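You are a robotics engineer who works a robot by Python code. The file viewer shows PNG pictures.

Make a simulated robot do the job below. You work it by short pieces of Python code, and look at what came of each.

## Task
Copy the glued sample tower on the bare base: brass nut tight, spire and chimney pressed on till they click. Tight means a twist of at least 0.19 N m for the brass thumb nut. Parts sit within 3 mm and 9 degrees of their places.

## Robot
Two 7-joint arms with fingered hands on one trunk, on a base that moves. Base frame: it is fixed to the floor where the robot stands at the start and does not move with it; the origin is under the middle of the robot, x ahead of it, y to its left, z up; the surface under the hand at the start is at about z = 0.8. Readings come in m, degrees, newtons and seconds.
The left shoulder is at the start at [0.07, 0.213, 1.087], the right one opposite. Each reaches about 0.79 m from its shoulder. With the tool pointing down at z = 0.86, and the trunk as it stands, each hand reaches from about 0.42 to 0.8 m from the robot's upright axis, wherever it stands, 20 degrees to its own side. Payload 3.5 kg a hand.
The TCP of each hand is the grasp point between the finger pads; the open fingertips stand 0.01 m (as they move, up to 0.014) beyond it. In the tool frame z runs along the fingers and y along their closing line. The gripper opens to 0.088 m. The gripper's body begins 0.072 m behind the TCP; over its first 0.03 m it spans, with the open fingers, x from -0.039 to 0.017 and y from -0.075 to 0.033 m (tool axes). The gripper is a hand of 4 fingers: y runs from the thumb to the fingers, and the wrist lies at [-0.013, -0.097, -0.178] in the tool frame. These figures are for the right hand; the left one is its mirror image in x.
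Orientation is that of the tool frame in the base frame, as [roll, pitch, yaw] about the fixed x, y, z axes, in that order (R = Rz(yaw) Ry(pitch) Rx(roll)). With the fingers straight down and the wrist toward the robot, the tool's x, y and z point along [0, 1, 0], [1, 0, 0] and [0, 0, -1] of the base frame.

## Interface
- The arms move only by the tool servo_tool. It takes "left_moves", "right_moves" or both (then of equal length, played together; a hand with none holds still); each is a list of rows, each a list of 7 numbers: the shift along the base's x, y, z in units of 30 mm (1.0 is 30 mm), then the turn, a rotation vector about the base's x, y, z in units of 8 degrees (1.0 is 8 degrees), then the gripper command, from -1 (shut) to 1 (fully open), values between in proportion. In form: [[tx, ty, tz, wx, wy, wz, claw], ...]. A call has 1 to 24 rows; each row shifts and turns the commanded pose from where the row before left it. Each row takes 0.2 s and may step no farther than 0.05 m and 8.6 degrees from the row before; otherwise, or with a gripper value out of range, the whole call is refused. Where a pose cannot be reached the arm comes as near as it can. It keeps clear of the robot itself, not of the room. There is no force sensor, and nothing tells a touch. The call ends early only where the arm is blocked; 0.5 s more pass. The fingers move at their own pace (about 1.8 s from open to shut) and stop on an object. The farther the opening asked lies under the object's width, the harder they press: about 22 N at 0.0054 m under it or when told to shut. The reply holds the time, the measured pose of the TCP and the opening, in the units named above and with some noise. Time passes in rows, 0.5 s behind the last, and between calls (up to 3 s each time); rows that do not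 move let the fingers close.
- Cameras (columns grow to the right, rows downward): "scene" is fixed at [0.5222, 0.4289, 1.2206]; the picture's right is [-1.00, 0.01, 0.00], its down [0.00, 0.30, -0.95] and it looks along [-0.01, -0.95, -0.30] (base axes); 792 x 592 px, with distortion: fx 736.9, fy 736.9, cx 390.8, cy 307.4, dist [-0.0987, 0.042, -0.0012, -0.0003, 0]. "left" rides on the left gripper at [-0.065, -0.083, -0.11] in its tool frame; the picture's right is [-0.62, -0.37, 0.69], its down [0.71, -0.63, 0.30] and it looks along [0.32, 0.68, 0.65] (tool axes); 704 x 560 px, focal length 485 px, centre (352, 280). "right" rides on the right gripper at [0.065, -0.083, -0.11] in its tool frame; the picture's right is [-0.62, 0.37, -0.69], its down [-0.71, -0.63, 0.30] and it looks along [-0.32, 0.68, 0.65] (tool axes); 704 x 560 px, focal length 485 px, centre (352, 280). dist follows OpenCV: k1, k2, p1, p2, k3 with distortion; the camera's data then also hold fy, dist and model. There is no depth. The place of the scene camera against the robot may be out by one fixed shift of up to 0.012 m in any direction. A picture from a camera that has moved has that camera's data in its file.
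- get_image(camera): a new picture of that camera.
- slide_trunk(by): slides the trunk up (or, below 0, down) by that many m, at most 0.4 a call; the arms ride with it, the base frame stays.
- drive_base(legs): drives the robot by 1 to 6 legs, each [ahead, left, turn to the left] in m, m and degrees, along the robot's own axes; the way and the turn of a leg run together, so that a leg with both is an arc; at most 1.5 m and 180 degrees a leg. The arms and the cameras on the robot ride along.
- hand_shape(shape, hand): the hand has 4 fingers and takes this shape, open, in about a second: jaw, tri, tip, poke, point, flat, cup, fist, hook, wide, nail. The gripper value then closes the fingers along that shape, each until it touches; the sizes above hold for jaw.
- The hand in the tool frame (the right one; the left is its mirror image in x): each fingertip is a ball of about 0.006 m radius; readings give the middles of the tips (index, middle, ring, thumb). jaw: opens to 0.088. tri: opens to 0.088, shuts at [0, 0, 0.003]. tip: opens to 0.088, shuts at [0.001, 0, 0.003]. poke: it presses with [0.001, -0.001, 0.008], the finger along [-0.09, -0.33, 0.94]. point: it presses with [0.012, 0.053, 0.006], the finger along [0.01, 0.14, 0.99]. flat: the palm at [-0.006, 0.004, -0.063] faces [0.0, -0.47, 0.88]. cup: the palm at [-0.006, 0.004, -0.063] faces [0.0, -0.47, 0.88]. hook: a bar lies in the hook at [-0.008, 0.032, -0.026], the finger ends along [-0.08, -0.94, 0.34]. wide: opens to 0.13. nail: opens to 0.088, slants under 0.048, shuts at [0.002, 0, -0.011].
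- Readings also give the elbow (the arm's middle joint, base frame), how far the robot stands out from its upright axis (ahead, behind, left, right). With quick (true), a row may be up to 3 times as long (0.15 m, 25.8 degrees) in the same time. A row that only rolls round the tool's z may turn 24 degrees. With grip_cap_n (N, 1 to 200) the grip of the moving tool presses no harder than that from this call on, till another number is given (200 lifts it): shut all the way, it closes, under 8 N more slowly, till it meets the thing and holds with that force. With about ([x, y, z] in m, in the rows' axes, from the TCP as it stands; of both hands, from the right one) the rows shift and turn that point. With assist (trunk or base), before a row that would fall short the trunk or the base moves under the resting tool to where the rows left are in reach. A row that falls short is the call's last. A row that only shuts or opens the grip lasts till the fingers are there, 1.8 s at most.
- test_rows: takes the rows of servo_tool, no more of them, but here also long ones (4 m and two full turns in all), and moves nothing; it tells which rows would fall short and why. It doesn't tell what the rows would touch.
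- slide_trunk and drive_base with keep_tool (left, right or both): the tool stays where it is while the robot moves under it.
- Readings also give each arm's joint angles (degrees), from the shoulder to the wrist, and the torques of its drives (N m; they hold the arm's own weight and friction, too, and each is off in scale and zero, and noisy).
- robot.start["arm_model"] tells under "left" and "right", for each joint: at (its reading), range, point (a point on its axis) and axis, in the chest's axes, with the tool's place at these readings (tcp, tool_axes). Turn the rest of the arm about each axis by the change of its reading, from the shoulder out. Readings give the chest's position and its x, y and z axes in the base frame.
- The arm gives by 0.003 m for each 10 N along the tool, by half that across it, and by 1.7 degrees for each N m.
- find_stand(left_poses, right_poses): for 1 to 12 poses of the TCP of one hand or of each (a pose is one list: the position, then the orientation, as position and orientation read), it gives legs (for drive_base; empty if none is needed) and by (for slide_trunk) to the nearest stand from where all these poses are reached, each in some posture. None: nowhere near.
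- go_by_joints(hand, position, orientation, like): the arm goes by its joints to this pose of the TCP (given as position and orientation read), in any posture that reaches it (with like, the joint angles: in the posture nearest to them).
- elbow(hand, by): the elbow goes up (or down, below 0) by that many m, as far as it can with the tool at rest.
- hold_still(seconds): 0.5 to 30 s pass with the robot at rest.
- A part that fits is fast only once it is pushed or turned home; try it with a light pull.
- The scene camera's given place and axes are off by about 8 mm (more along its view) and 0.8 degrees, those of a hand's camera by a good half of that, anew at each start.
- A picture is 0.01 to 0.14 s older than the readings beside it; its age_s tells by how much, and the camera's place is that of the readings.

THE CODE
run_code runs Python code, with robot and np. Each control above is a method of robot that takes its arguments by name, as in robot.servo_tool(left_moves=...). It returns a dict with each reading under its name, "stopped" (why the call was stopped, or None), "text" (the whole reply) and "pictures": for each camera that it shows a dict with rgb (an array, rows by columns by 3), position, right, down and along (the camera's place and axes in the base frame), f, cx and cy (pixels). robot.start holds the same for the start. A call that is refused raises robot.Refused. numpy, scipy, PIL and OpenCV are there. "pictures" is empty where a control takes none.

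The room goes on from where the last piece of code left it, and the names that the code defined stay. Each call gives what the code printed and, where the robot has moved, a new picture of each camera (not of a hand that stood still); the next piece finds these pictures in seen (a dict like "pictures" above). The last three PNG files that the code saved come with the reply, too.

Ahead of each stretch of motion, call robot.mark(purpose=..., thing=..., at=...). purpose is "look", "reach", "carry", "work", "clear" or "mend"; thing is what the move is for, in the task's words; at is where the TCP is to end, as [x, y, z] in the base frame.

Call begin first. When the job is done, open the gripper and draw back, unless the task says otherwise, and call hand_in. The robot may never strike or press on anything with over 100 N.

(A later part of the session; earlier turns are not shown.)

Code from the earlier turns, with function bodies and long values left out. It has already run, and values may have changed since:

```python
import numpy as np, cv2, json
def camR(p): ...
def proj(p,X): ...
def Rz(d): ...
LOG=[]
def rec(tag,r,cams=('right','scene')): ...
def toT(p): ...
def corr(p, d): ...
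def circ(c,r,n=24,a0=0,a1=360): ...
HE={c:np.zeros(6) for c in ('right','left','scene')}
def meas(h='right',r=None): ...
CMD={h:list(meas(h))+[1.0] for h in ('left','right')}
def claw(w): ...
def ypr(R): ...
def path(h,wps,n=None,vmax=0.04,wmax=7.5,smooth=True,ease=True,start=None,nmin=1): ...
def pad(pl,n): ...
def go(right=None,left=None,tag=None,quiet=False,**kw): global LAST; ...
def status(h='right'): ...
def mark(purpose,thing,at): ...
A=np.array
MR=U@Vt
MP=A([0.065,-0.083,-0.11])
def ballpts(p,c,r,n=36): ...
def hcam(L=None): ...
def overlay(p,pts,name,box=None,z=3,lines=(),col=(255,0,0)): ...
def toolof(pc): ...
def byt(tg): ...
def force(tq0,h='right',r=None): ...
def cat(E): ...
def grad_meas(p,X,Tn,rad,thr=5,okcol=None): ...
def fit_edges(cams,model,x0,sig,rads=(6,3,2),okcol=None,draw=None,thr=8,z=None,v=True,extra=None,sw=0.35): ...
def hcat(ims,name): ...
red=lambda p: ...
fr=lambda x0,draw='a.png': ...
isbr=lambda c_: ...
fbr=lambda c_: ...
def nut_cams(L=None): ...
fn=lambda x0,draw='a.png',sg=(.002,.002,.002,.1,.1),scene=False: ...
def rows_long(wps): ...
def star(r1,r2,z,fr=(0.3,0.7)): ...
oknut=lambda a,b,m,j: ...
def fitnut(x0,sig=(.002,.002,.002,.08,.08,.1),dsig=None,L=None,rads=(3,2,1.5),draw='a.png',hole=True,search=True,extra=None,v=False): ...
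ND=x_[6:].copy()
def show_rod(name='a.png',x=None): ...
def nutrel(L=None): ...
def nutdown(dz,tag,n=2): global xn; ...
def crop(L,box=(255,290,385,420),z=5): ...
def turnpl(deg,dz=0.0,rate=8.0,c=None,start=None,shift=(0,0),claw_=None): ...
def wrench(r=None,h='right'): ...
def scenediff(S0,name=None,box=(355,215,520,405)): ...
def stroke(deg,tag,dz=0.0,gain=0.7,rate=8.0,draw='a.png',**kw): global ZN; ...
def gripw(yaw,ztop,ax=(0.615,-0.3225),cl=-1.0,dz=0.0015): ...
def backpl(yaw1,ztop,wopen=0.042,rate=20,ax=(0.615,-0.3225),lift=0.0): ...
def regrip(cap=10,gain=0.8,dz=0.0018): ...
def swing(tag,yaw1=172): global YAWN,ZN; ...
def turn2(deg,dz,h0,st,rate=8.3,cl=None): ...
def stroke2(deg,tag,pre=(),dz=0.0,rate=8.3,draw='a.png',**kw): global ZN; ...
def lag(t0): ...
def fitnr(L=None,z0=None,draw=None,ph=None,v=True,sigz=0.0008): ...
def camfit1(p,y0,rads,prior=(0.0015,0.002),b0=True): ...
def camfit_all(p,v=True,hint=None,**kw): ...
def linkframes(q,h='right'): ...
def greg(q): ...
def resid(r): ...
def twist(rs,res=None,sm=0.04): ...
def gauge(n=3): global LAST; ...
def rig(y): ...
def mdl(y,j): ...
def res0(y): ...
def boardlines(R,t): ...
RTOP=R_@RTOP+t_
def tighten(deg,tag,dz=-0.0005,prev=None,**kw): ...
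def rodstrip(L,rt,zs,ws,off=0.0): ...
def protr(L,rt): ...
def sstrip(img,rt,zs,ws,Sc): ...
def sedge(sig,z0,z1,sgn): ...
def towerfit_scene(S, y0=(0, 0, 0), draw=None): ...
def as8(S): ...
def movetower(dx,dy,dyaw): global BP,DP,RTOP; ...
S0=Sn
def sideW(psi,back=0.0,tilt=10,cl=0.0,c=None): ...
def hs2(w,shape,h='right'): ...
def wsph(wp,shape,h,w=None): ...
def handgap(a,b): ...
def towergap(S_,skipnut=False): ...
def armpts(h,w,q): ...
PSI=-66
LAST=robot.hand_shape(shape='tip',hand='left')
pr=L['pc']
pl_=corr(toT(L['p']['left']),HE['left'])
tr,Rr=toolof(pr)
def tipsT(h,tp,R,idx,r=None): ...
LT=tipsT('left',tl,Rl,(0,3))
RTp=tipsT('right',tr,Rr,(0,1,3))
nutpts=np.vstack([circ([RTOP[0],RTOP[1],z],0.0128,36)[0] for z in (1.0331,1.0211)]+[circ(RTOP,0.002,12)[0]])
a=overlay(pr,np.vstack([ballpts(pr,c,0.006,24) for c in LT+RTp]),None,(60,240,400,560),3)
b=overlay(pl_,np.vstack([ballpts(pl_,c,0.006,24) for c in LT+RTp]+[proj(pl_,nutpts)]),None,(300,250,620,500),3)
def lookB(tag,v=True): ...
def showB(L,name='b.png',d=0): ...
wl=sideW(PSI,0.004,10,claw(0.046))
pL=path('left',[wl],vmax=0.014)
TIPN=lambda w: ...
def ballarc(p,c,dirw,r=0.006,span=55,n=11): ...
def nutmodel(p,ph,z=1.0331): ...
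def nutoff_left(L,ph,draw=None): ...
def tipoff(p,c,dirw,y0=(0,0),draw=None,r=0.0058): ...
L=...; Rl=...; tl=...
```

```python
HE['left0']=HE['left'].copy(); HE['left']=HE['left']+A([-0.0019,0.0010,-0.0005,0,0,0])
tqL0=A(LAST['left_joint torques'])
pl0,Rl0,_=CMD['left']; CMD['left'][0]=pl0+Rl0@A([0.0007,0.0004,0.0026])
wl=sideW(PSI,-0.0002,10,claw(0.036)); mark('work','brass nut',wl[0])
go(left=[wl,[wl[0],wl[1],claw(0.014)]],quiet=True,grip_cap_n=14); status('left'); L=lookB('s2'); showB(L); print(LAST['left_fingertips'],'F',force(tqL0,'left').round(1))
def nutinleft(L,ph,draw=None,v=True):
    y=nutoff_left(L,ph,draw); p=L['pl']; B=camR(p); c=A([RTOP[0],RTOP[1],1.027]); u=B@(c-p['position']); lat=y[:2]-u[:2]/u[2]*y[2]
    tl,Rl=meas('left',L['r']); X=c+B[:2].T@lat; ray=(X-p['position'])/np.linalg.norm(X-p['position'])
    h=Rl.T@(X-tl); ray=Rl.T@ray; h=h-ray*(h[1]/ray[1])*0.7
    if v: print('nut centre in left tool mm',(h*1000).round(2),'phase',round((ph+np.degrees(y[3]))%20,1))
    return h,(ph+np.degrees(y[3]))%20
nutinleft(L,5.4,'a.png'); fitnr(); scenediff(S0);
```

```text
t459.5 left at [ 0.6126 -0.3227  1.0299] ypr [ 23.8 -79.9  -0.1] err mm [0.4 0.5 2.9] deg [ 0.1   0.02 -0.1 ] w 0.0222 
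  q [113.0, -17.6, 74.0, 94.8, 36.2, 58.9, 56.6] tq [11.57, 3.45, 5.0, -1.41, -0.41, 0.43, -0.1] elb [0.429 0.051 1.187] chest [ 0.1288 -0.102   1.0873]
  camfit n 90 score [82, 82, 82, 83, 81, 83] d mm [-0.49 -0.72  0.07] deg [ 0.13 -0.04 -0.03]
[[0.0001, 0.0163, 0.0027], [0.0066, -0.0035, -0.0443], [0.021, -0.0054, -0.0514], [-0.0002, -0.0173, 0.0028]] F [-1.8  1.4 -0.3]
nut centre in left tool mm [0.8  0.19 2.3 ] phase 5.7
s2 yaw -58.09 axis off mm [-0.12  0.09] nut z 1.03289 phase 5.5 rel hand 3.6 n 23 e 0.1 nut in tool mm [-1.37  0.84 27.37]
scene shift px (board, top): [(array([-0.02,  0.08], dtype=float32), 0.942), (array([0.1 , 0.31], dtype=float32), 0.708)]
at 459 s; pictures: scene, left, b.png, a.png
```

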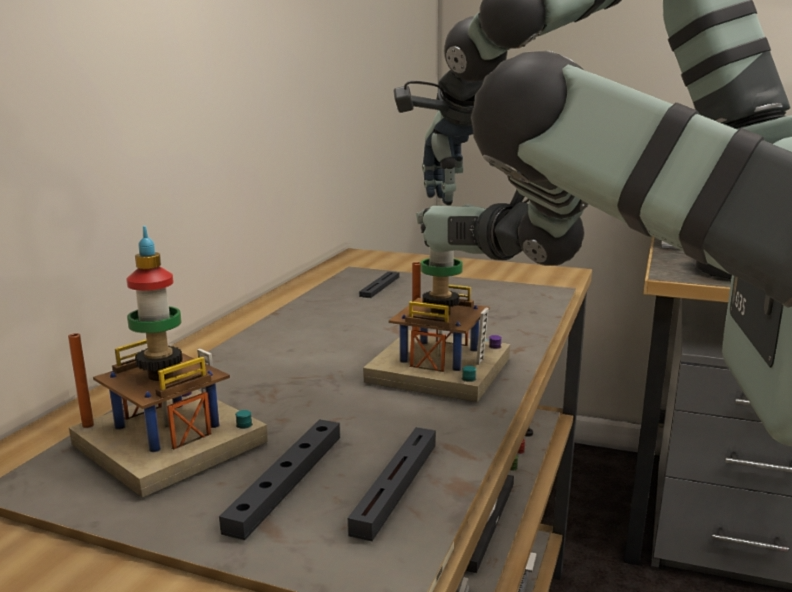

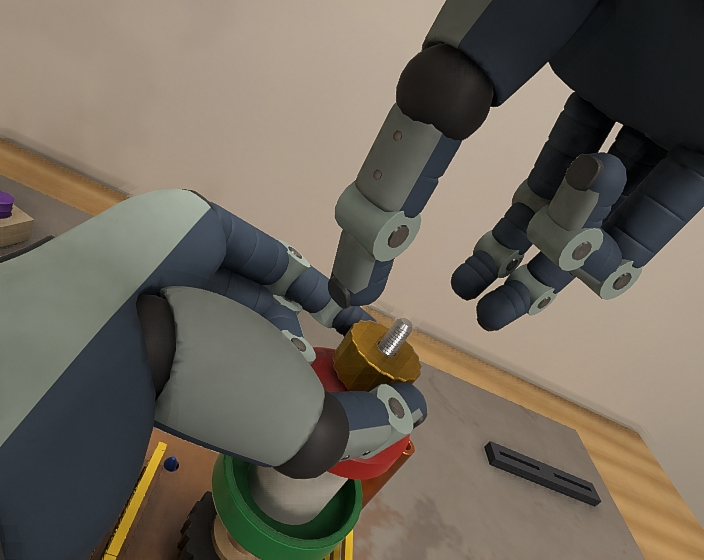

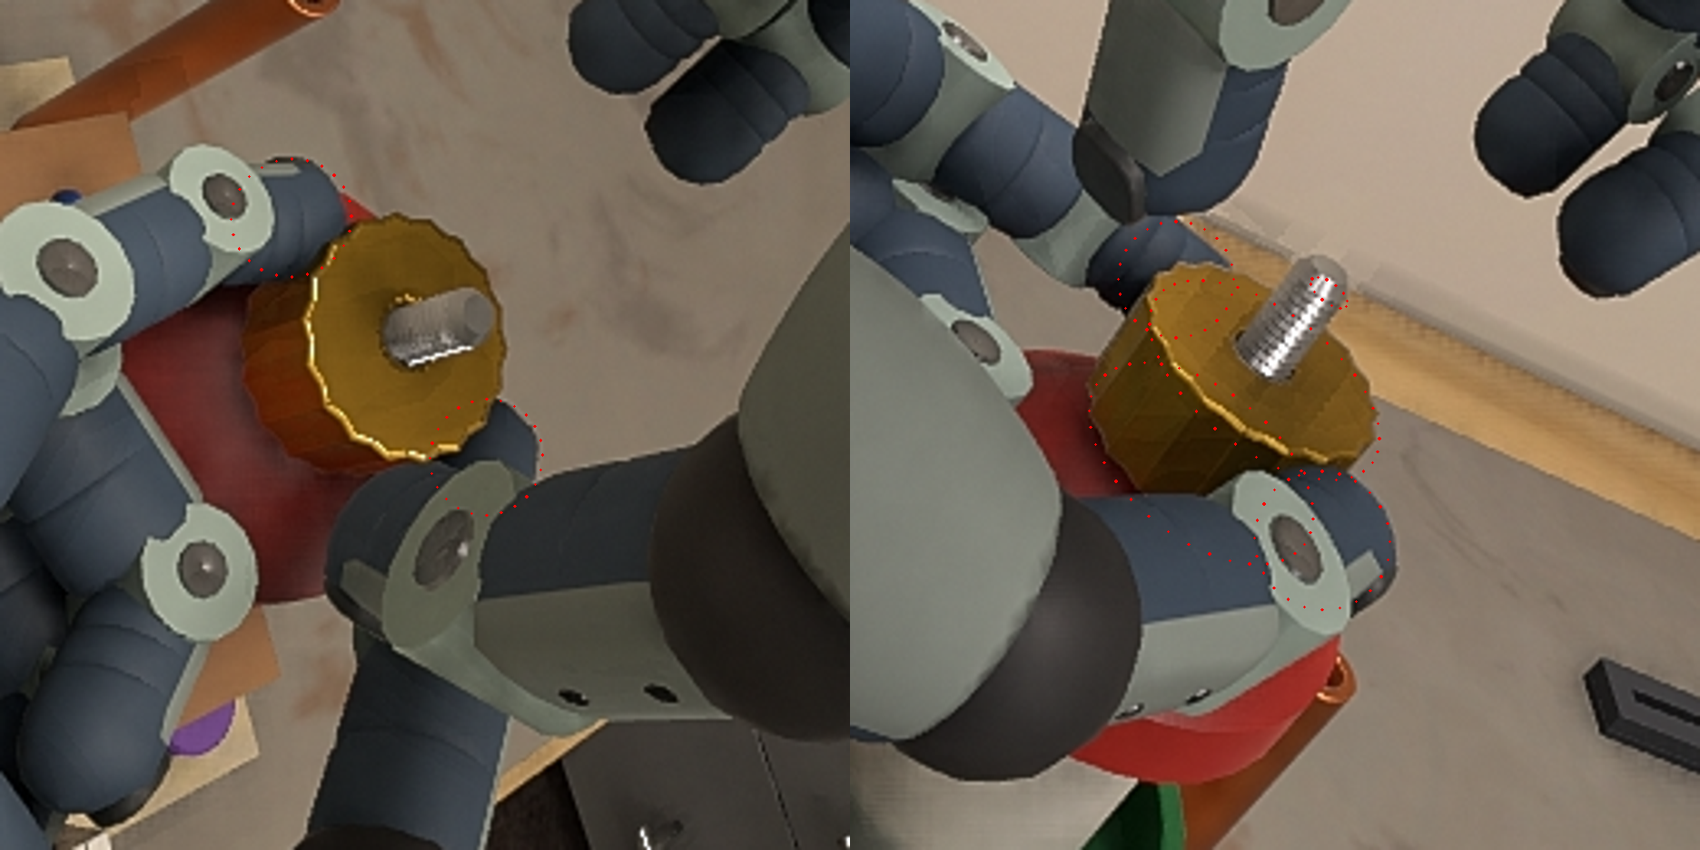

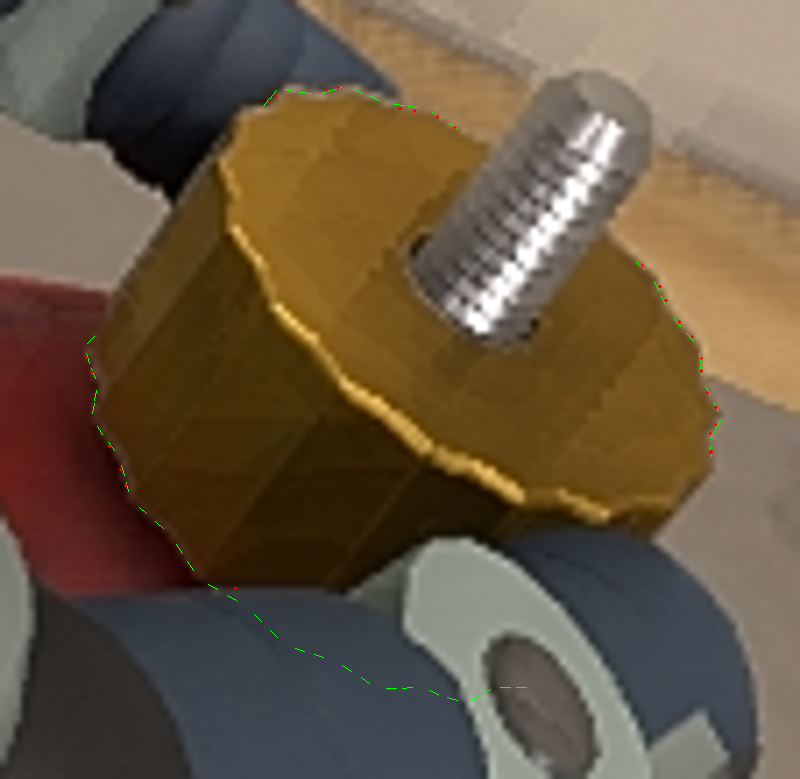

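```python
PC0=byt('s2')['pc']
def lookC(tag,fixed=True):
    L=rec(tag,LAST,cams=('right','left','scene')); L['pl']=corr(toT(L['p']['left']),HE['left'])
    if fixed: L['pc']=dict(PC0,rgb=L['p']['right']['rgb'])
    else: p=hcam(L); yy,n,_=camfit_all(p,v=False); L['pc']=corr(p,yy[:6])
    q=dict(S0); q['rgb']=L['p']['scene']['rgb']; L['base']=towerfit_scene(q,BASE0)-BASE0; return L
BASE0=towerfit_scene(as8(S0)); print(BASE0)
HL0=A([0.0005,0.0,0.0028])
def turnL(deg,h,rate=6.5,gain=0.7,cl=None):
    p,R,c0=CMD['left']; c=p+R@h; n=int(np.ceil(abs(deg)/rate+1)); v=np.ones(n); v[0]=v[-1]=0.5; t=np.cumsum(v)/v.sum(); out=[]
    for s in t:
        Q=Rz(deg*s)@R; k=gain*min(1,2*s); out.append([c-Q@(h*(1-k)+HL0*k),Q,c0 if cl is None else cl])
    return out
def stepL(deg,tag,pre=0,**kw):
    global PH,TOT,HLn
    pl=[list(CMD['left'])]*pre+turnL(deg,HLn); go(left=pl,quiet=True,**kw); L=lookC(tag); x=fitnr(v=False,draw='a.png'); ph2=np.degrees(x[3])%20
    adv=(PH-ph2+3)%20-3; PH=ph2; TOT+=adv; HLn,phl=nutinleft(L,ph2,v=False)
    print(tag,'psi',round(ypr(CMD['left'][1])[0]-90,1),'adv',round(adv,1),'total',round(TOT,1),'(left cam phase diff',round((phl-ph2+10)%20-10,1),') nut in left',(HLn*1000).round(1),'w',LAST['left_grip_width'],'tips',LAST['left_fingertips'][0],LAST['left_fingertips'][3],'base',(L['base']*[1000,1000,57.3]).round(2),'nut axis',((x[:2]-RTOP[:2])*1000).round(1))
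    return adv
PH=5.5; TOT=0; HLn=A([0.0008,0.0002,0.0023])
adv=stepL(-13,'u0',pre=2,grip_cap_n=200); showB(LOG[-1])
if abs(HLn[2]-0.0028)>0.0025 or abs(HLn[0])>0.0035:
    p0,R0,_=CMD['left']; go(left=[[p0,R0,claw(0.04)]],quiet=True); print('opened')
```

```text
[-0.0004  0.0017 -0.    ]
u0 psi -79.0 adv 1.2 total 1.2 (left cam phase diff -0.4 ) nut in left [ 0.3 -0.5  6.8] w 0.0189 tips [0.0, 0.0145, 0.0034] [-0.0009, -0.0167, 0.0025] base [-0.01  0.02 -0.02] nut axis [-0.3  0.1]
opened
at 462 s; pictures: scene, left, a.png, b.png
```

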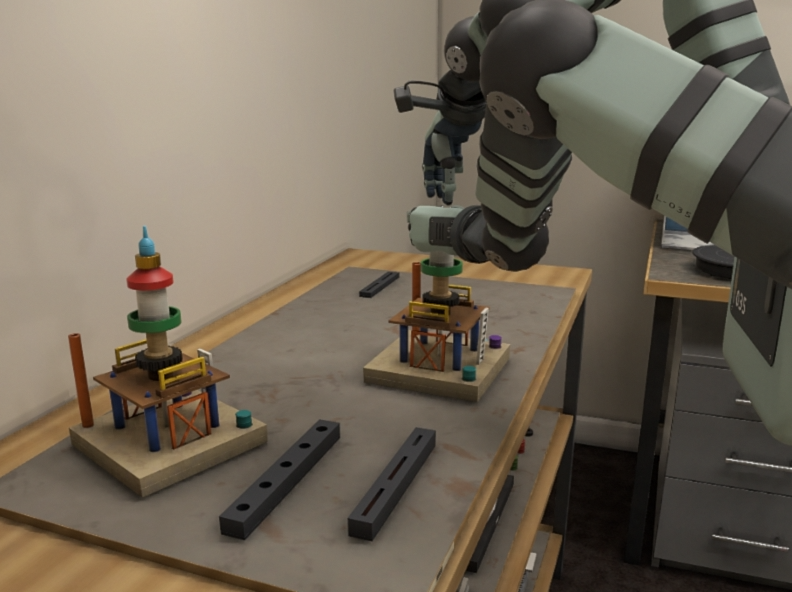

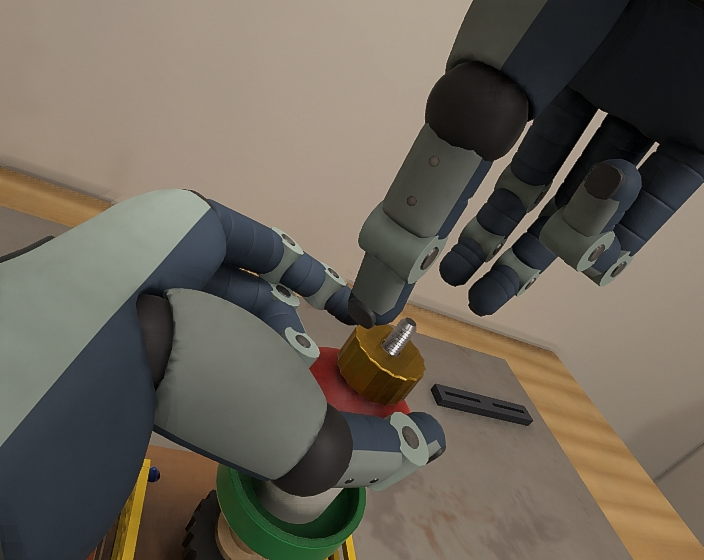

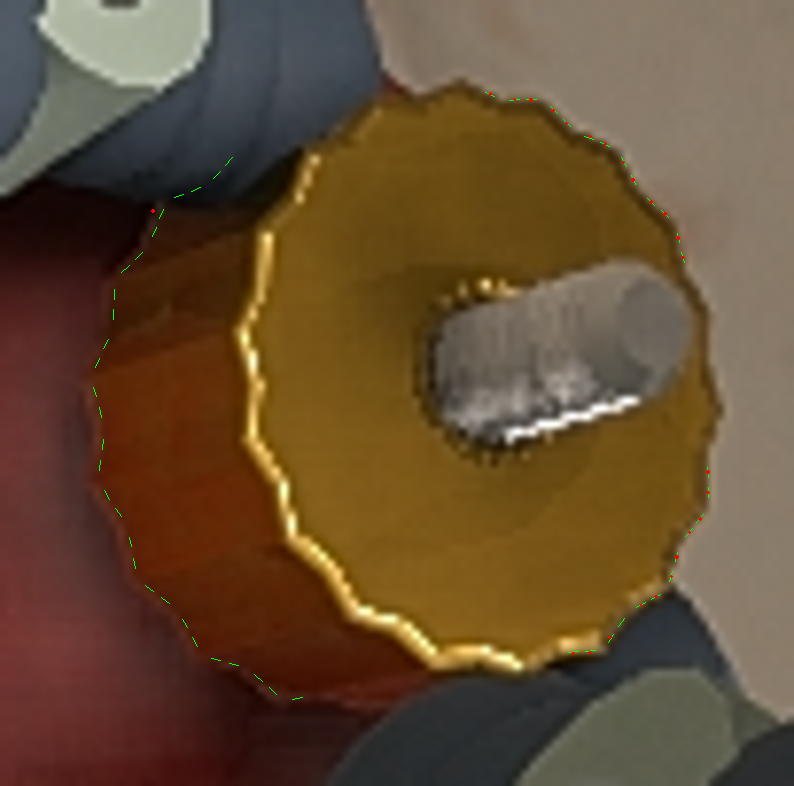

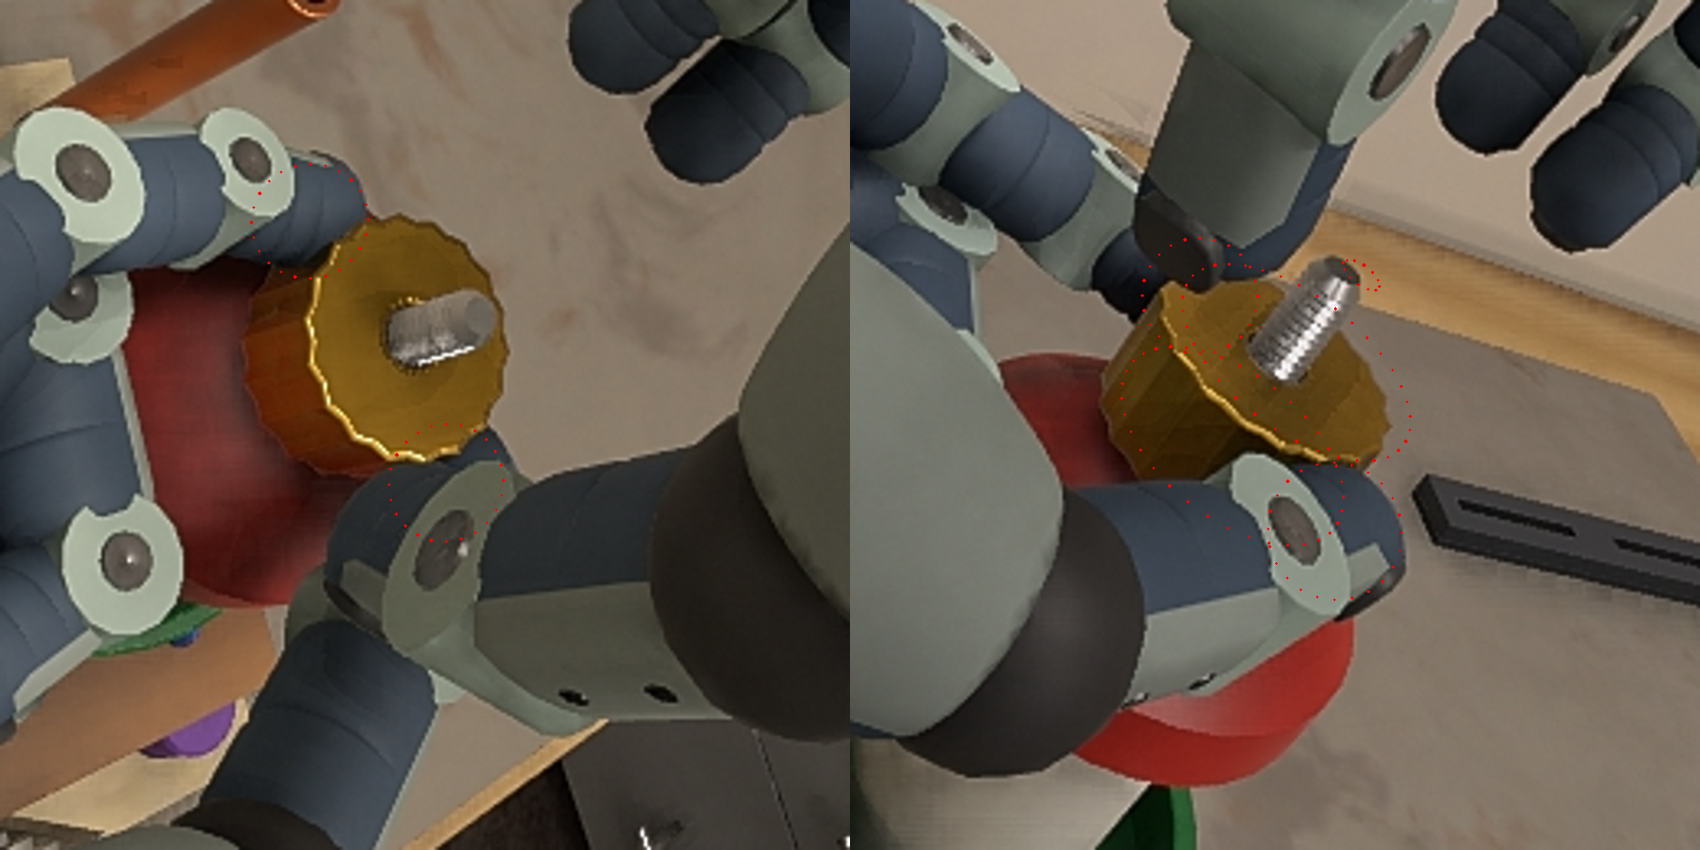

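```python
def nutoff_left(L,ph,draw=None):
    p=L['pl']; P_,T_=nutmodel(p,ph); B=camR(p); okc=lambda a,b,m,j:(isbr(a)^isbr(b))
    md=lambda y,j:((P_-RTOP)@Rz(np.degrees(y[3])).T+RTOP+B.T@y[:3],T_); best=None
    for a in (-0.002,0,0.002):
        for b in (-0.0015,0,0.0015):
            y=fit_edges([p],md,[a,b,-0.002,0],[.002,.002,.001,.03],rads=(3,2,1.5),okcol=okc,thr=5,v=False)
            ok,m,n=grad_meas(p,*md(y,0),1.5,5,lambda a,b,m:okc(a,b,m,0)); e=((proj(p,md(y,0)[0])-m)*n).sum(1)[ok]; s=np.exp(-0.5*(e/0.4)**2).sum()
            if best is None or s>best[0]: best=(s,y)
    if draw: fit_edges([p],md,best[1],np.full(4,1e-7),rads=(1.5,),okcol=okc,thr=5,v=False,draw=draw)
    return best[1]
L=lookC('u0_open'); x=fitnr(); 
for t,ph in (('s2',5.5),('u0',4.3),('u0_open',np.degrees(x[3])%20)): print(t,end=' '); nutinleft(byt(t),ph,'a.png')
for t in ('s1','s2','u0','u0_open'): L=byt(t); L['pc']=dict(PC0,rgb=L['p']['right']['rgb']); fitnr(L)
print(force(tqL0,'left',byt('u0')['r']).round(1),L['base']*[1000,1000,57.3])
```

```text
u0_open yaw -58.09 axis off mm [-0.07  0.03] nut z 1.03303 phase 5.1 rel hand 3.2 n 25 e 0.08 nut in tool mm [-1.36  0.93 27.23]
s2 nut centre in left tool mm [0.83 0.18 2.32] phase 5.8
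u0 nut centre in left tool mm [0.61 0.11 2.02] phase 4.8
u0_open nut centre in left tool mm [-1.33  0.32  2.4 ] phase 5.9
s1 yaw -58.09 axis off mm [-0.21 -0.01] nut z 1.03332 phase 5.3 rel hand 3.4 n 25 e 0.07 nut in tool mm [-1.5   0.89 26.94]
s2 yaw -58.09 axis off mm [-0.12  0.09] nut z 1.03289 phase 5.5 rel hand 3.6 n 23 e 0.1 nut in tool mm [-1.37  0.84 27.37]
u0 yaw -58.09 axis off mm [-0.34  0.09] nut z 1.03303 phase 4.3 rel hand 2.4 n 25 e 0.11 nut in tool mm [-1.55  0.73 27.23]
u0_open yaw -58.09 axis off mm [-0.07  0.03] nut z 1.03303 phase 5.1 rel hand 3.2 n 25 e 0.08 nut in tool mm [-1.36  0.93 27.23]
[ 1.6 -0.8 -1.4] [-0.0336  0.0144 -0.0443]
at 462 s; pictures: a.png
```

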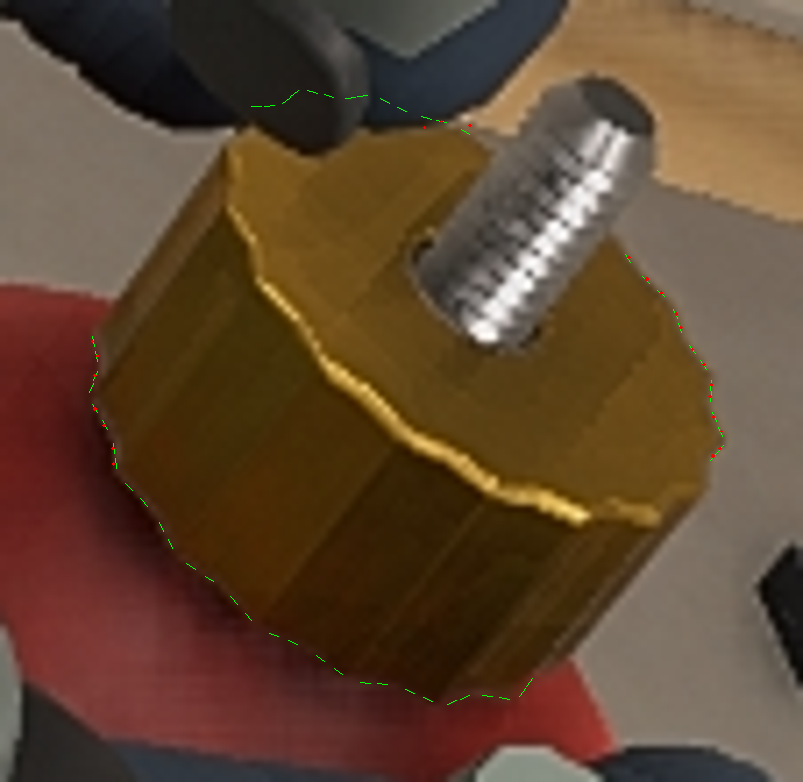

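```python
Mx=np.diag([-1.,1,1]); MPL=Mx@MP; MRL=A([-(Mx@MR[0]),Mx@MR[1],Mx@MR[2]]); print(MPL,MRL.round(3))
def toolofL(L):
    p=toT(L['p']['left']); R=camR(p).T@MRL; return p['position']-R@MPL,R
for t in ('s0','s1','s2','u0','u0_open'):
    L=byt(t); L['pl']=corr(toT(L['p']['left']),HE['left']); tl,Rl=toolofL(L); print(t,'cam-derived minus reported',((tl-meas('left',L['r'])[0])*1000).round(2),end=' ')
    if t in ('s0','s1','u0_open'):
        w={'s0':0.05,'s1':0.046,'u0_open':0.04}[t]; ti,tt=[tl+Rl@v for v in TIPN(w)]
        print('index',(tipoff(L['pl'],ti,Rl@A([0,-0.75,0.65]),r=0.0063)*1000).round(2),'thumb',(tipoff(L['pl'],tt,Rl@A([0,0.6,0.8]),r=0.0063)*1000).round(2),end='')
    print()
def nutinleft(L,ph,draw=None,v=True):
    y=nutoff_left(L,ph,draw); p=L['pl']; B=camR(p); c=A([RTOP[0],RTOP[1],1.027]); u=B@(c-p['position']); lat=y[:2]-u[:2]/u[2]*y[2]
    tl,Rl=toolofL(L); X=c+B[:2].T@lat; ray=(X-p['position'])/np.linalg.norm(X-p['position'])
    h=Rl.T@(X-tl); ray=Rl.T@ray; h0=h.copy(); h=h-ray*(h[1]/ray[1])*0.7
    if v: print('nut centre in left tool mm',(h*1000).round(2),'raw',(h0*1000).round(2),'phase',round((ph+np.degrees(y[3]))%20,1),'px',proj(p,X[None])[0].round(1))
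    return h,(ph+np.degrees(y[3]))%20
for t,ph in (('s1',5.4),('s2',5.5),('u0',4.3),('u0_open',5.1)): print(t,end=' '); nutinleft(byt(t),ph,'a.png' if t=='u0' else None)
```

```text
[-0.065 -0.083 -0.11 ] [[-0.62  -0.369  0.693]
 [ 0.715 -0.63   0.304]
 [ 0.324  0.684  0.654]]
s0 cam-derived minus reported [ 0.64 -0.34  0.76] index [-0.71  0.53] thumb [-0.56  0.47]
s1 cam-derived minus reported [ 0.54 -0.47  0.73] index [-0.42  0.89] thumb [-0.36  0.69]
s2 cam-derived minus reported [ 0.65 -1.    0.07] 
u0 cam-derived minus reported [-0.14  0.75  0.44] 
u0_open cam-derived minus reported [ 0.79 -0.51  1.33] index [-0.81  0.71] thumb [-0.26  0.8 ]
s1 nut centre in left tool mm [-0.39  0.13  4.11] raw [-0.16  0.45  4.54] phase 6.2 px [385.7 360.6]
s2 nut centre in left tool mm [1.21 0.13 1.35] raw [1.43 0.42 1.74] phase 5.8 px [376.8 362.3]
u0 nut centre in left tool mm [0.92 0.11 2.86] raw [1.11 0.37 3.21] phase 4.8 px [380.6 362.6]
u0_open nut centre in left tool mm [0.46 0.12 2.64] raw [0.66 0.39 3.01] phase 5.9 px [381.  361.5]
at 462 s; pictures: a.png
```

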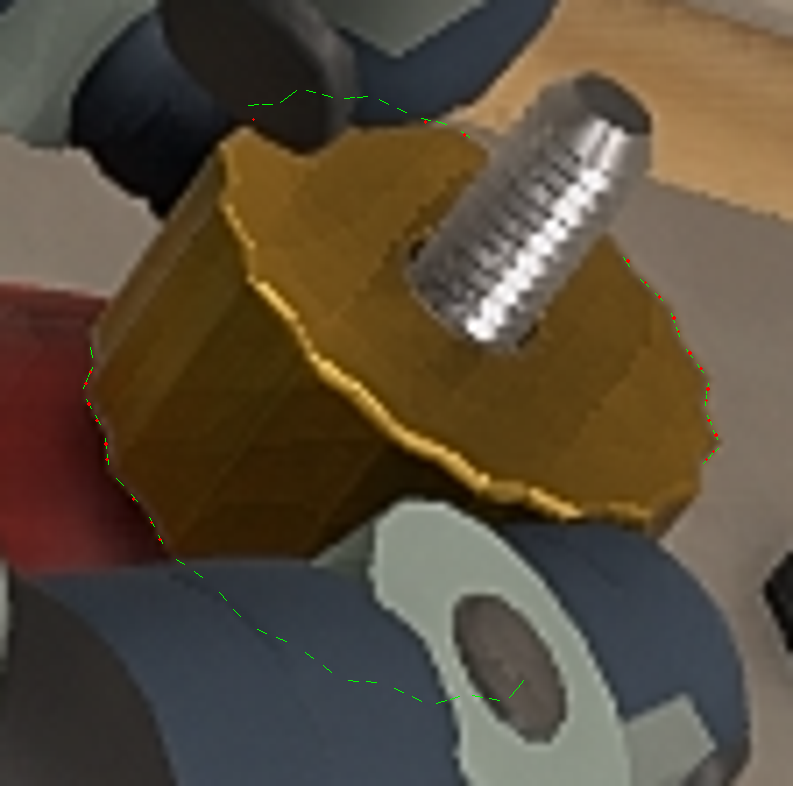

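```python
HE['left']=HE['left']+A([0.00055,-0.0007,0,0,0,0])
for t in ('u0_open',):
    L=byt(t); L['pl']=corr(toT(L['p']['left']),HE['left']); h,_=nutinleft(L,5.1)
CMD['left'][0]=A([RTOP[0],RTOP[1],1.027])-CMD['left'][1]@h
PSI=-68; NC=A([RTOP[0],RTOP[1],1.027]); CMD['right'][:2]=toolof(PC0)
wl=sideW(PSI,0.016,10,claw(0.044)); wr=gripw(-60,1.0331,RTOP[:2],claw(0.037),dz=0.0025)
pL=path('left',[[sideW(-77,0.012,10)[0],sideW(-77)[1],claw(0.044)],wl],n=4)
pR=path('right',[[CMD['right'][0]+A([0,0,-0.004]),CMD['right'][1],claw(0.040)],wr],n=6)
print([handgap(wsph(a,'tip','left'),wsph(b,'tri','right'))[0] for a,b in zip(pad(pL,6),pR)],[towergap(wsph(w,'tip','left'))[0] for w in pL],[towergap(wsph(w,'tri','right'))[0] for w in pR])
mark('reach','brass nut',wr[0])
go(right=pR,left=pL,quiet=True); L=lookC('v0',fixed=False); est=toolof(L['pc']); print(est[0],ypr(est[1]),((est[0]-CMD['right'][0])*1000).round(2)); x=fitnr(draw='a.png'); print(L['base']*[1000,1000,57.3]); tqR0=twist([LAST])[2]; print(tqR0.round(2))
```

```text
nut centre in left tool mm [-0.49  0.19  2.58] raw [-0.16  0.63  3.18] phase 5.8 px [381.  361.6]
[np.float64(19.7), np.float64(16.6), np.float64(15.0), np.float64(13.4), np.float64(11.7), np.float64(10.9)] [np.float64(9.3), np.float64(10.7), np.float64(12.4), np.float64(12.7)] [np.float64(18.8), np.float64(13.5), np.float64(9.1), np.float64(6.1), np.float64(5.4), np.float64(5.3)]
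[ 0.6129 -0.3244  1.0309] [-60.08  -0.12  -0.02] [-0.13  0.4   0.3 ]
v0 yaw -60.08 axis off mm [-0.11  0.1 ] nut z 1.03316 phase 4.9 rel hand 5.0 n 26 e 0.16 nut in tool mm [-0.34  1.26 -2.26]
[-0.0191  0.0149 -0.0343]
[-0.3  -0.72 -0.27 -0.27  0.07 -0.08  0.03]
at 464 s; pictures: scene, right, left, a.png
```

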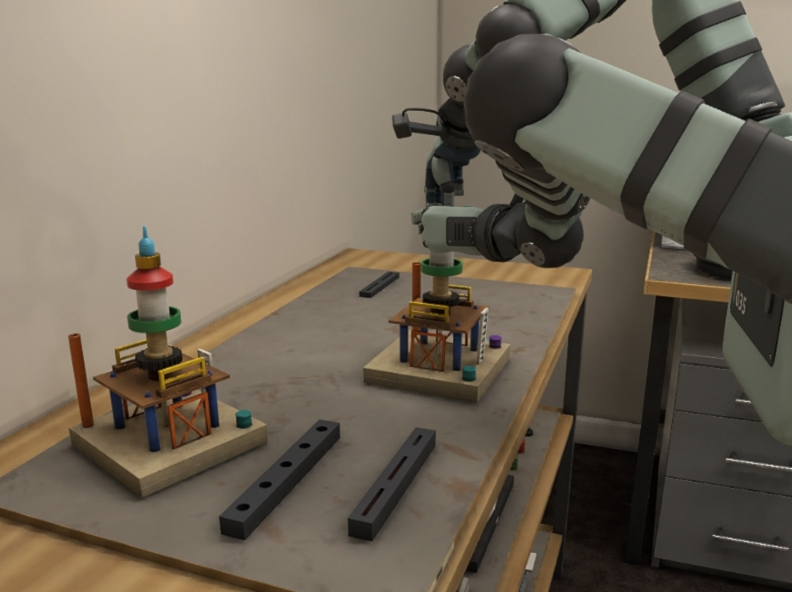

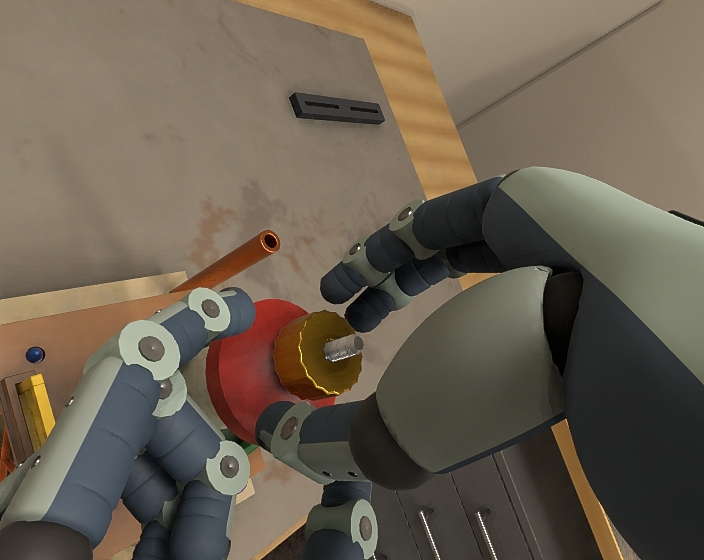

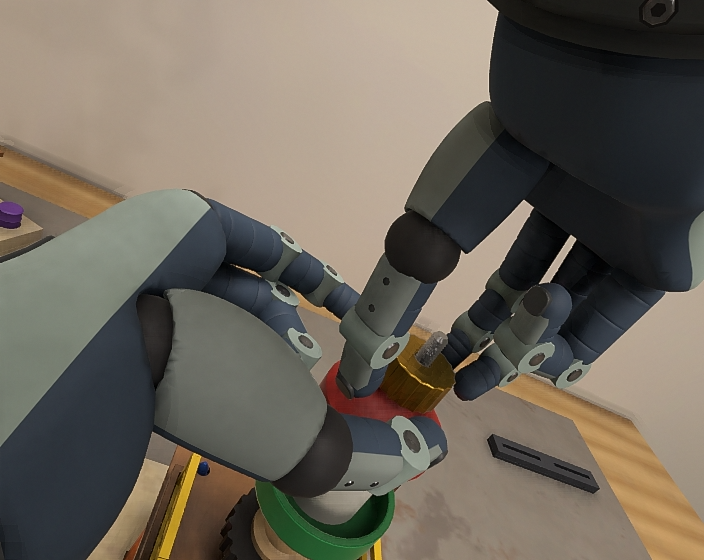

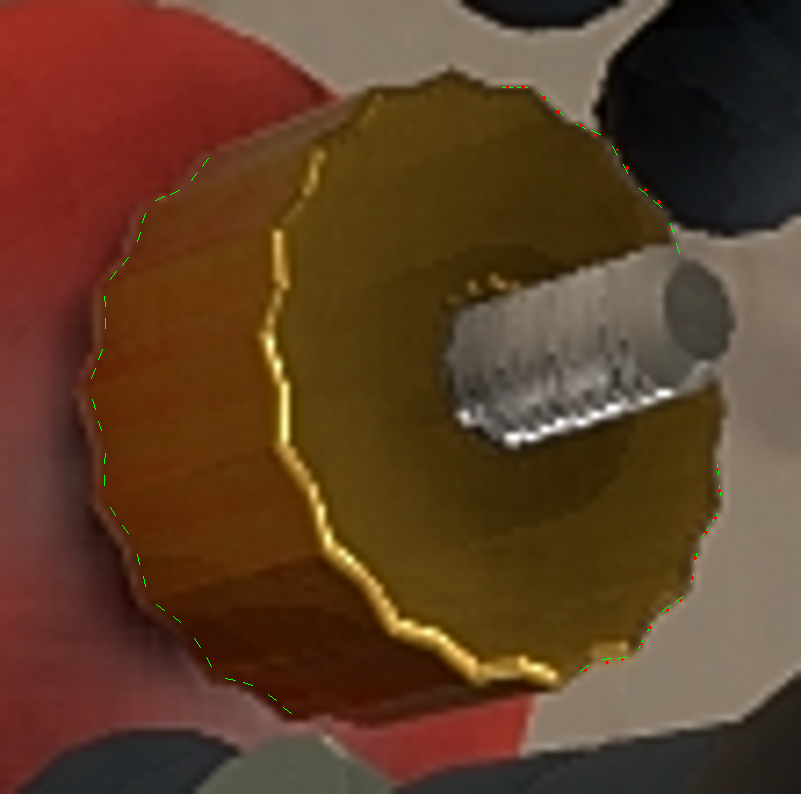

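```python
CMD['right'][:2]=est; HT0=A([-0.0003,0.0011]); LOG[-1]['nut'][2]=1.0331
pre=regrip(dz=0.0040,gain=0.7); pre[1][2]=claw(0.0135)
mark('work','brass nut',pre[1][0])
go(right=pre,quiet=True,grip_cap_n=14)
wl=sideW(PSI,0.0,10,claw(0.042)); pL=path('left',[wl],n=3)
print([handgap(wsph(a,'tip','left'),wsph(CMD['right'],'tri','right',0.019)) for a in pL])
go(left=pL,quiet=True,grip_cap_n=200)
L=lookC('v1',fixed=False); est=toolof(L['pc']); print(est[0],ypr(est[1]),((est[0]-CMD['right'][0])*1000).round(2)); x=fitnr(); h,_=nutinleft(L,5.0,'a.png'); print(L['base']*[1000,1000,57.3],twist([LAST])[0].round(2),LAST['right_fingertips'],LAST['right_grip_width'],LAST['left_fingertips'])
showB(L)
```

```text
[(np.float64(13.5), 36, 37), (np.float64(8.1), 19, 37), (np.float64(4.6), 19, 37)]
[ 0.6127 -0.3242  1.0289] [-60.22   0.44   0.08] [-0.23  0.33 -0.22]
v1 yaw -60.22 axis off mm [-0.11 -0.08] nut z 1.03296 phase 4.1 rel hand 4.4 n 17 e 0.14 nut in tool mm [-0.32  1.7  -4.08]
nut centre in left tool mm [0.23 0.23 3.82] raw [0.63 0.76 4.55] phase 5.0 px [382.  363.7]
[-0.028   0.0035 -0.0324] [-0.01  2.5  -0.71 -0.01 -0.    0.01] [[0.0064, 0.015, 0.003], [-0.008, 0.0145, 0.0022], [-0.021, -0.0036, -0.0552], [0.0002, -0.0158, 0.0019]] 0.021 [[0.0002, 0.0271, 0.0036], [0.0067, -0.0034, -0.0402], [0.0208, -0.0048, -0.0472], [-0.001, -0.0275, 0.0023]]
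at 466 s; pictures: scene, right, left, a.png, b.png
```

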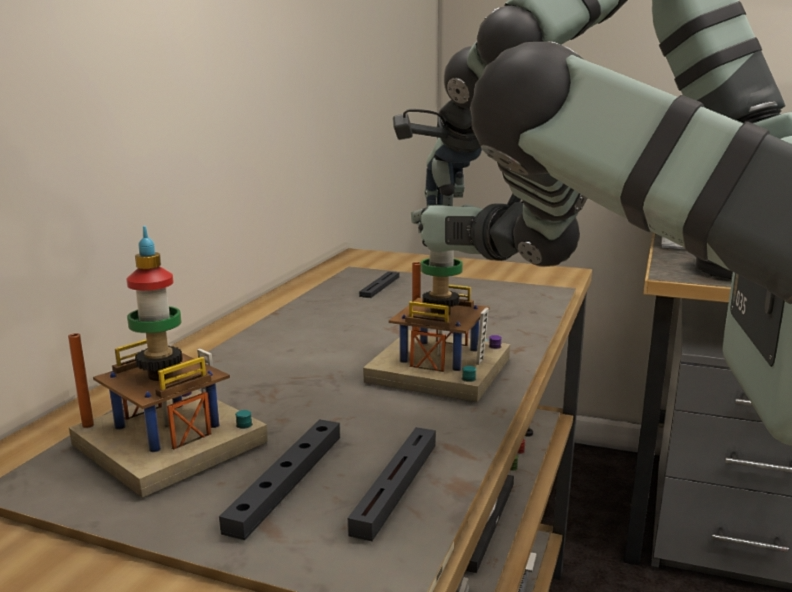

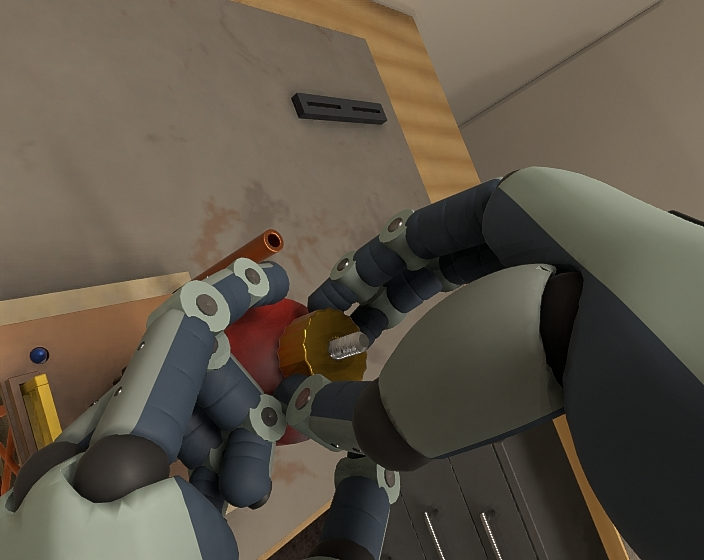

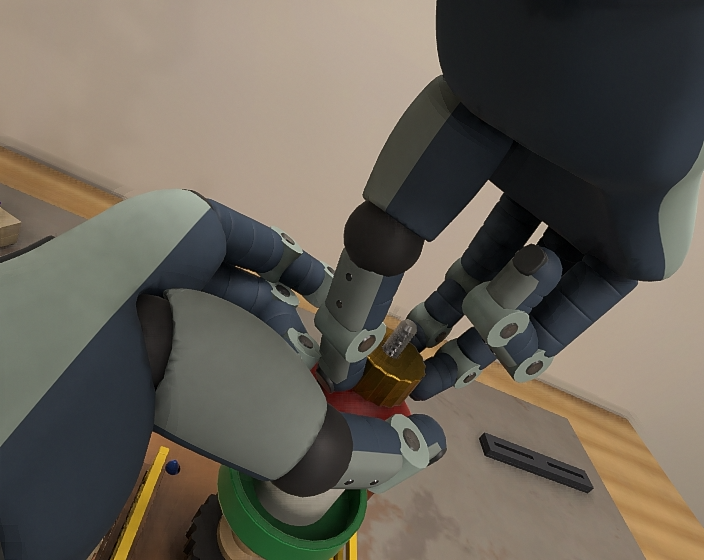

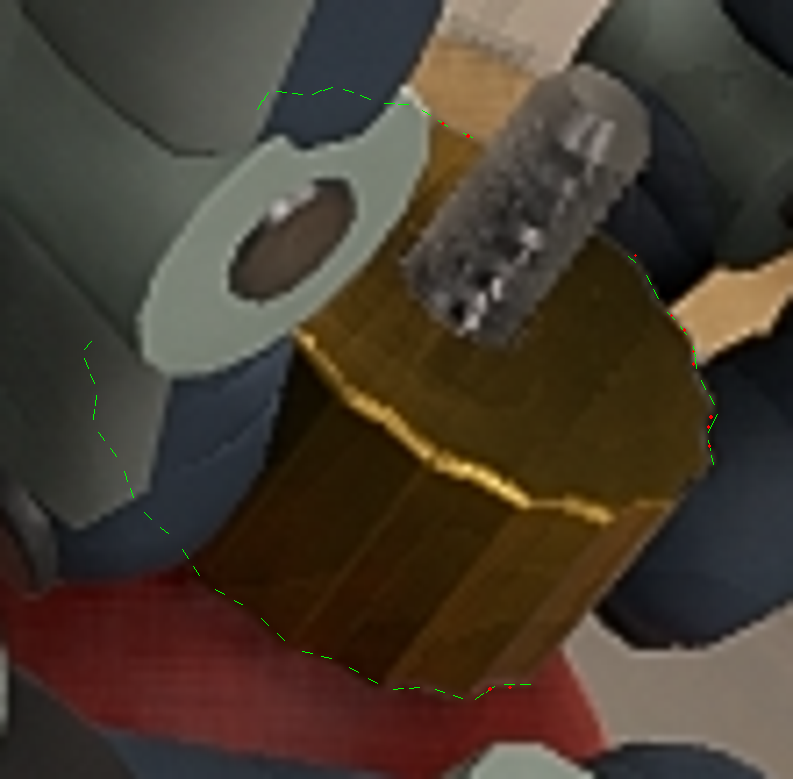

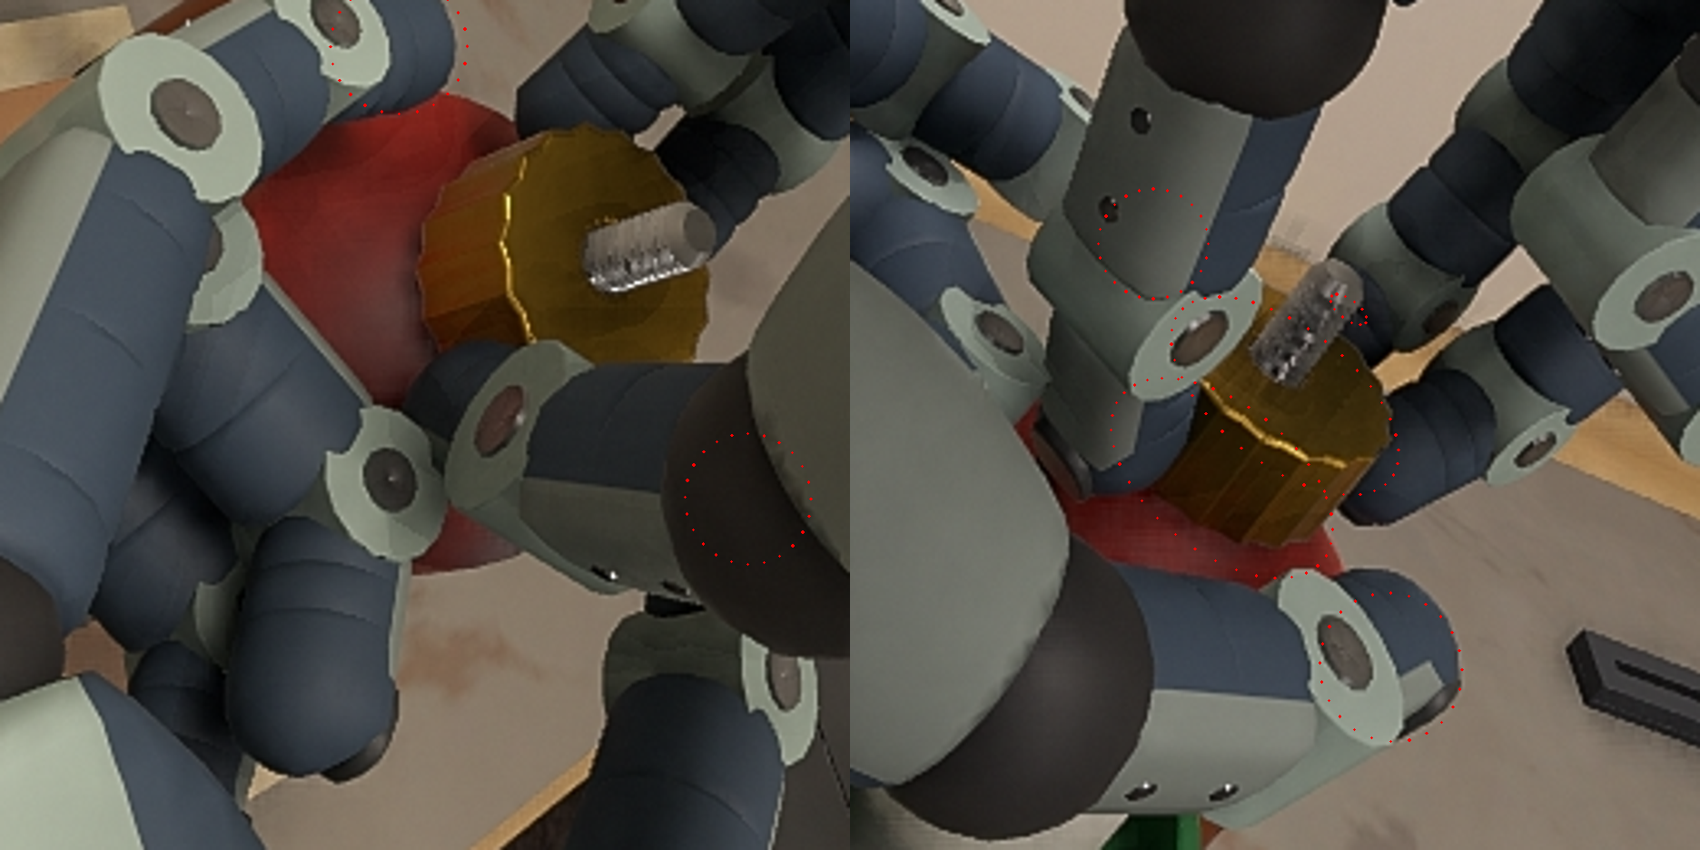

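```python
CMD['right'][:2]=est; PH=4.6; TOT=0; HLn=A([0.0002,0.0002,0.0035]); HL0=A([0.0002,0.0,0.0028])
def release2():
    pr,Rr,_=CMD['right']; pl,Rl,_=CMD['left']
    go(right=[[pr,Rr,claw(0.0265)],[pr,Rr,claw(0.0265)],[pr,Rr,claw(0.037)],[pr,Rr,claw(0.037)]],left=[[pl,Rl,claw(0.042)],[pl-Rl[:,2]*0.005,Rl,claw(0.042)],[pl-Rl[:,2]*0.013,Rl,claw(0.042)],[pl-Rl[:,2]*0.016,Rl,claw(0.042)]],quiet=True)
def step2(dr,dl,tag,n=3,preL=(),dz=-0.0003):
    global PH,TOT,HLn
    P=LOG[-1]; pR=turn2(dr,dz,P['ht'],CMD['right'],rate=abs(dr)/n+1e-6); pL=turnL(dl,HLn,rate=abs(dl)/n+1e-6)
    go(right=pR,left=pL,quiet=True); L=lookC(tag,fixed=False); est=toolof(L['pc']); good=np.linalg.norm(est[0]-CMD['right'][0])<0.0025 and not LAST['stopped']
    if good: CMD['right'][:2]=est
    x=fitnr(v=False,draw='a.png'); ph2=np.degrees(x[3])%20; adv=(PH-ph2+3)%20-3; PH=ph2; TOT+=adv
    h,_=nutinleft(L,ph2,v=False); w=twist([LAST])[0]; th=LAST['right_fingertips'][3]
    if np.linalg.norm(h-HLn)<0.002: HLn=h
    b=L['base']*[1000,1000,57.3]
    print(tag,'yawR',ypr(est[1])[0],'psi',round(ypr(CMD['left'][1])[0]-90,1),'adv',round(adv,1),'total',round(TOT,1),'twistR',round(w[5],3),'F',w[:3].round(1),'nutR',(L['ht']*1000).round(1),'thumb',th,'wR',LAST['right_grip_width'],'| nutL',(h*1000).round(1),'wL',LAST['left_grip_width'],'base',b.round(2),good)
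    safe=good and th[0]<0.002 and abs(w[0])<4.5 and abs(b[2])<1.5 and np.hypot(b[0],b[1])<1.5 and abs(h[2]-0.003)<0.003
    return adv,safe
pl,Rl,_=CMD['left']; go(left=[[pl,Rl,claw(0.014)]],quiet=True,grip_cap_n=200)
adv,safe=step2(-22,-11,'w0')
i=1
while safe and (adv>3.5 or i==1) and ypr(CMD['right'][1])[0]>-106 and i<5:
    adv,safe=step2(-11,-11,f'w{i}',n=2); i+=1
showB(LOG[-1]); release2()
L=lookC('w_end',fixed=False); x=fitnr(draw='c.png'); ph2=np.degrees(x[3])%20; adv=(PH-ph2+10)%20-10; PH=ph2; TOT+=adv; print('after release',round(adv,1),'total',round(TOT,1),L['base']*[1000,1000,57.3],twist([LAST])[0].round(2))
```

```text
w0 yawR -81.84 psi -79.0 adv 0.2 total 0.2 twistR 0.122 F [-0.6  2.6  0.2] nutR [-0.9  1.6 -4.3] thumb [-0.0035, -0.0151, 0.0015] wR 0.0194 | nutL [-0.   0.1  4.1] wL 0.0193 base [ 0.04 -0.15 -0.17] True
w1 yawR -92.6 psi -90.0 adv 8.7 total 8.9 twistR 0.102 F [0.6 0.1 2.4] nutR [ 0.1  1.  -5.9] thumb [-0.0012, -0.0157, 0.0023] wR 0.0207 | nutL [-0.8 -0.1  3.6] wL 0.0198 base [ 0.72 -1.53 -1.53] False
w_end yaw -92.56 axis off mm [ 0.58 -0.69] nut z 1.03157 phase 16.3 rel hand 8.9 n 23 e 0.28 nut in tool mm [ 0.04  1.11 -6.17]
after release -0.6 total 8.3 [ 0.7055 -1.5323 -1.5372] [ 0.15  0.15  0.39 -0.01 -0.   -0.  ]
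at 472 s; pictures: scene, right, left, a.png, b.png, c.png
```

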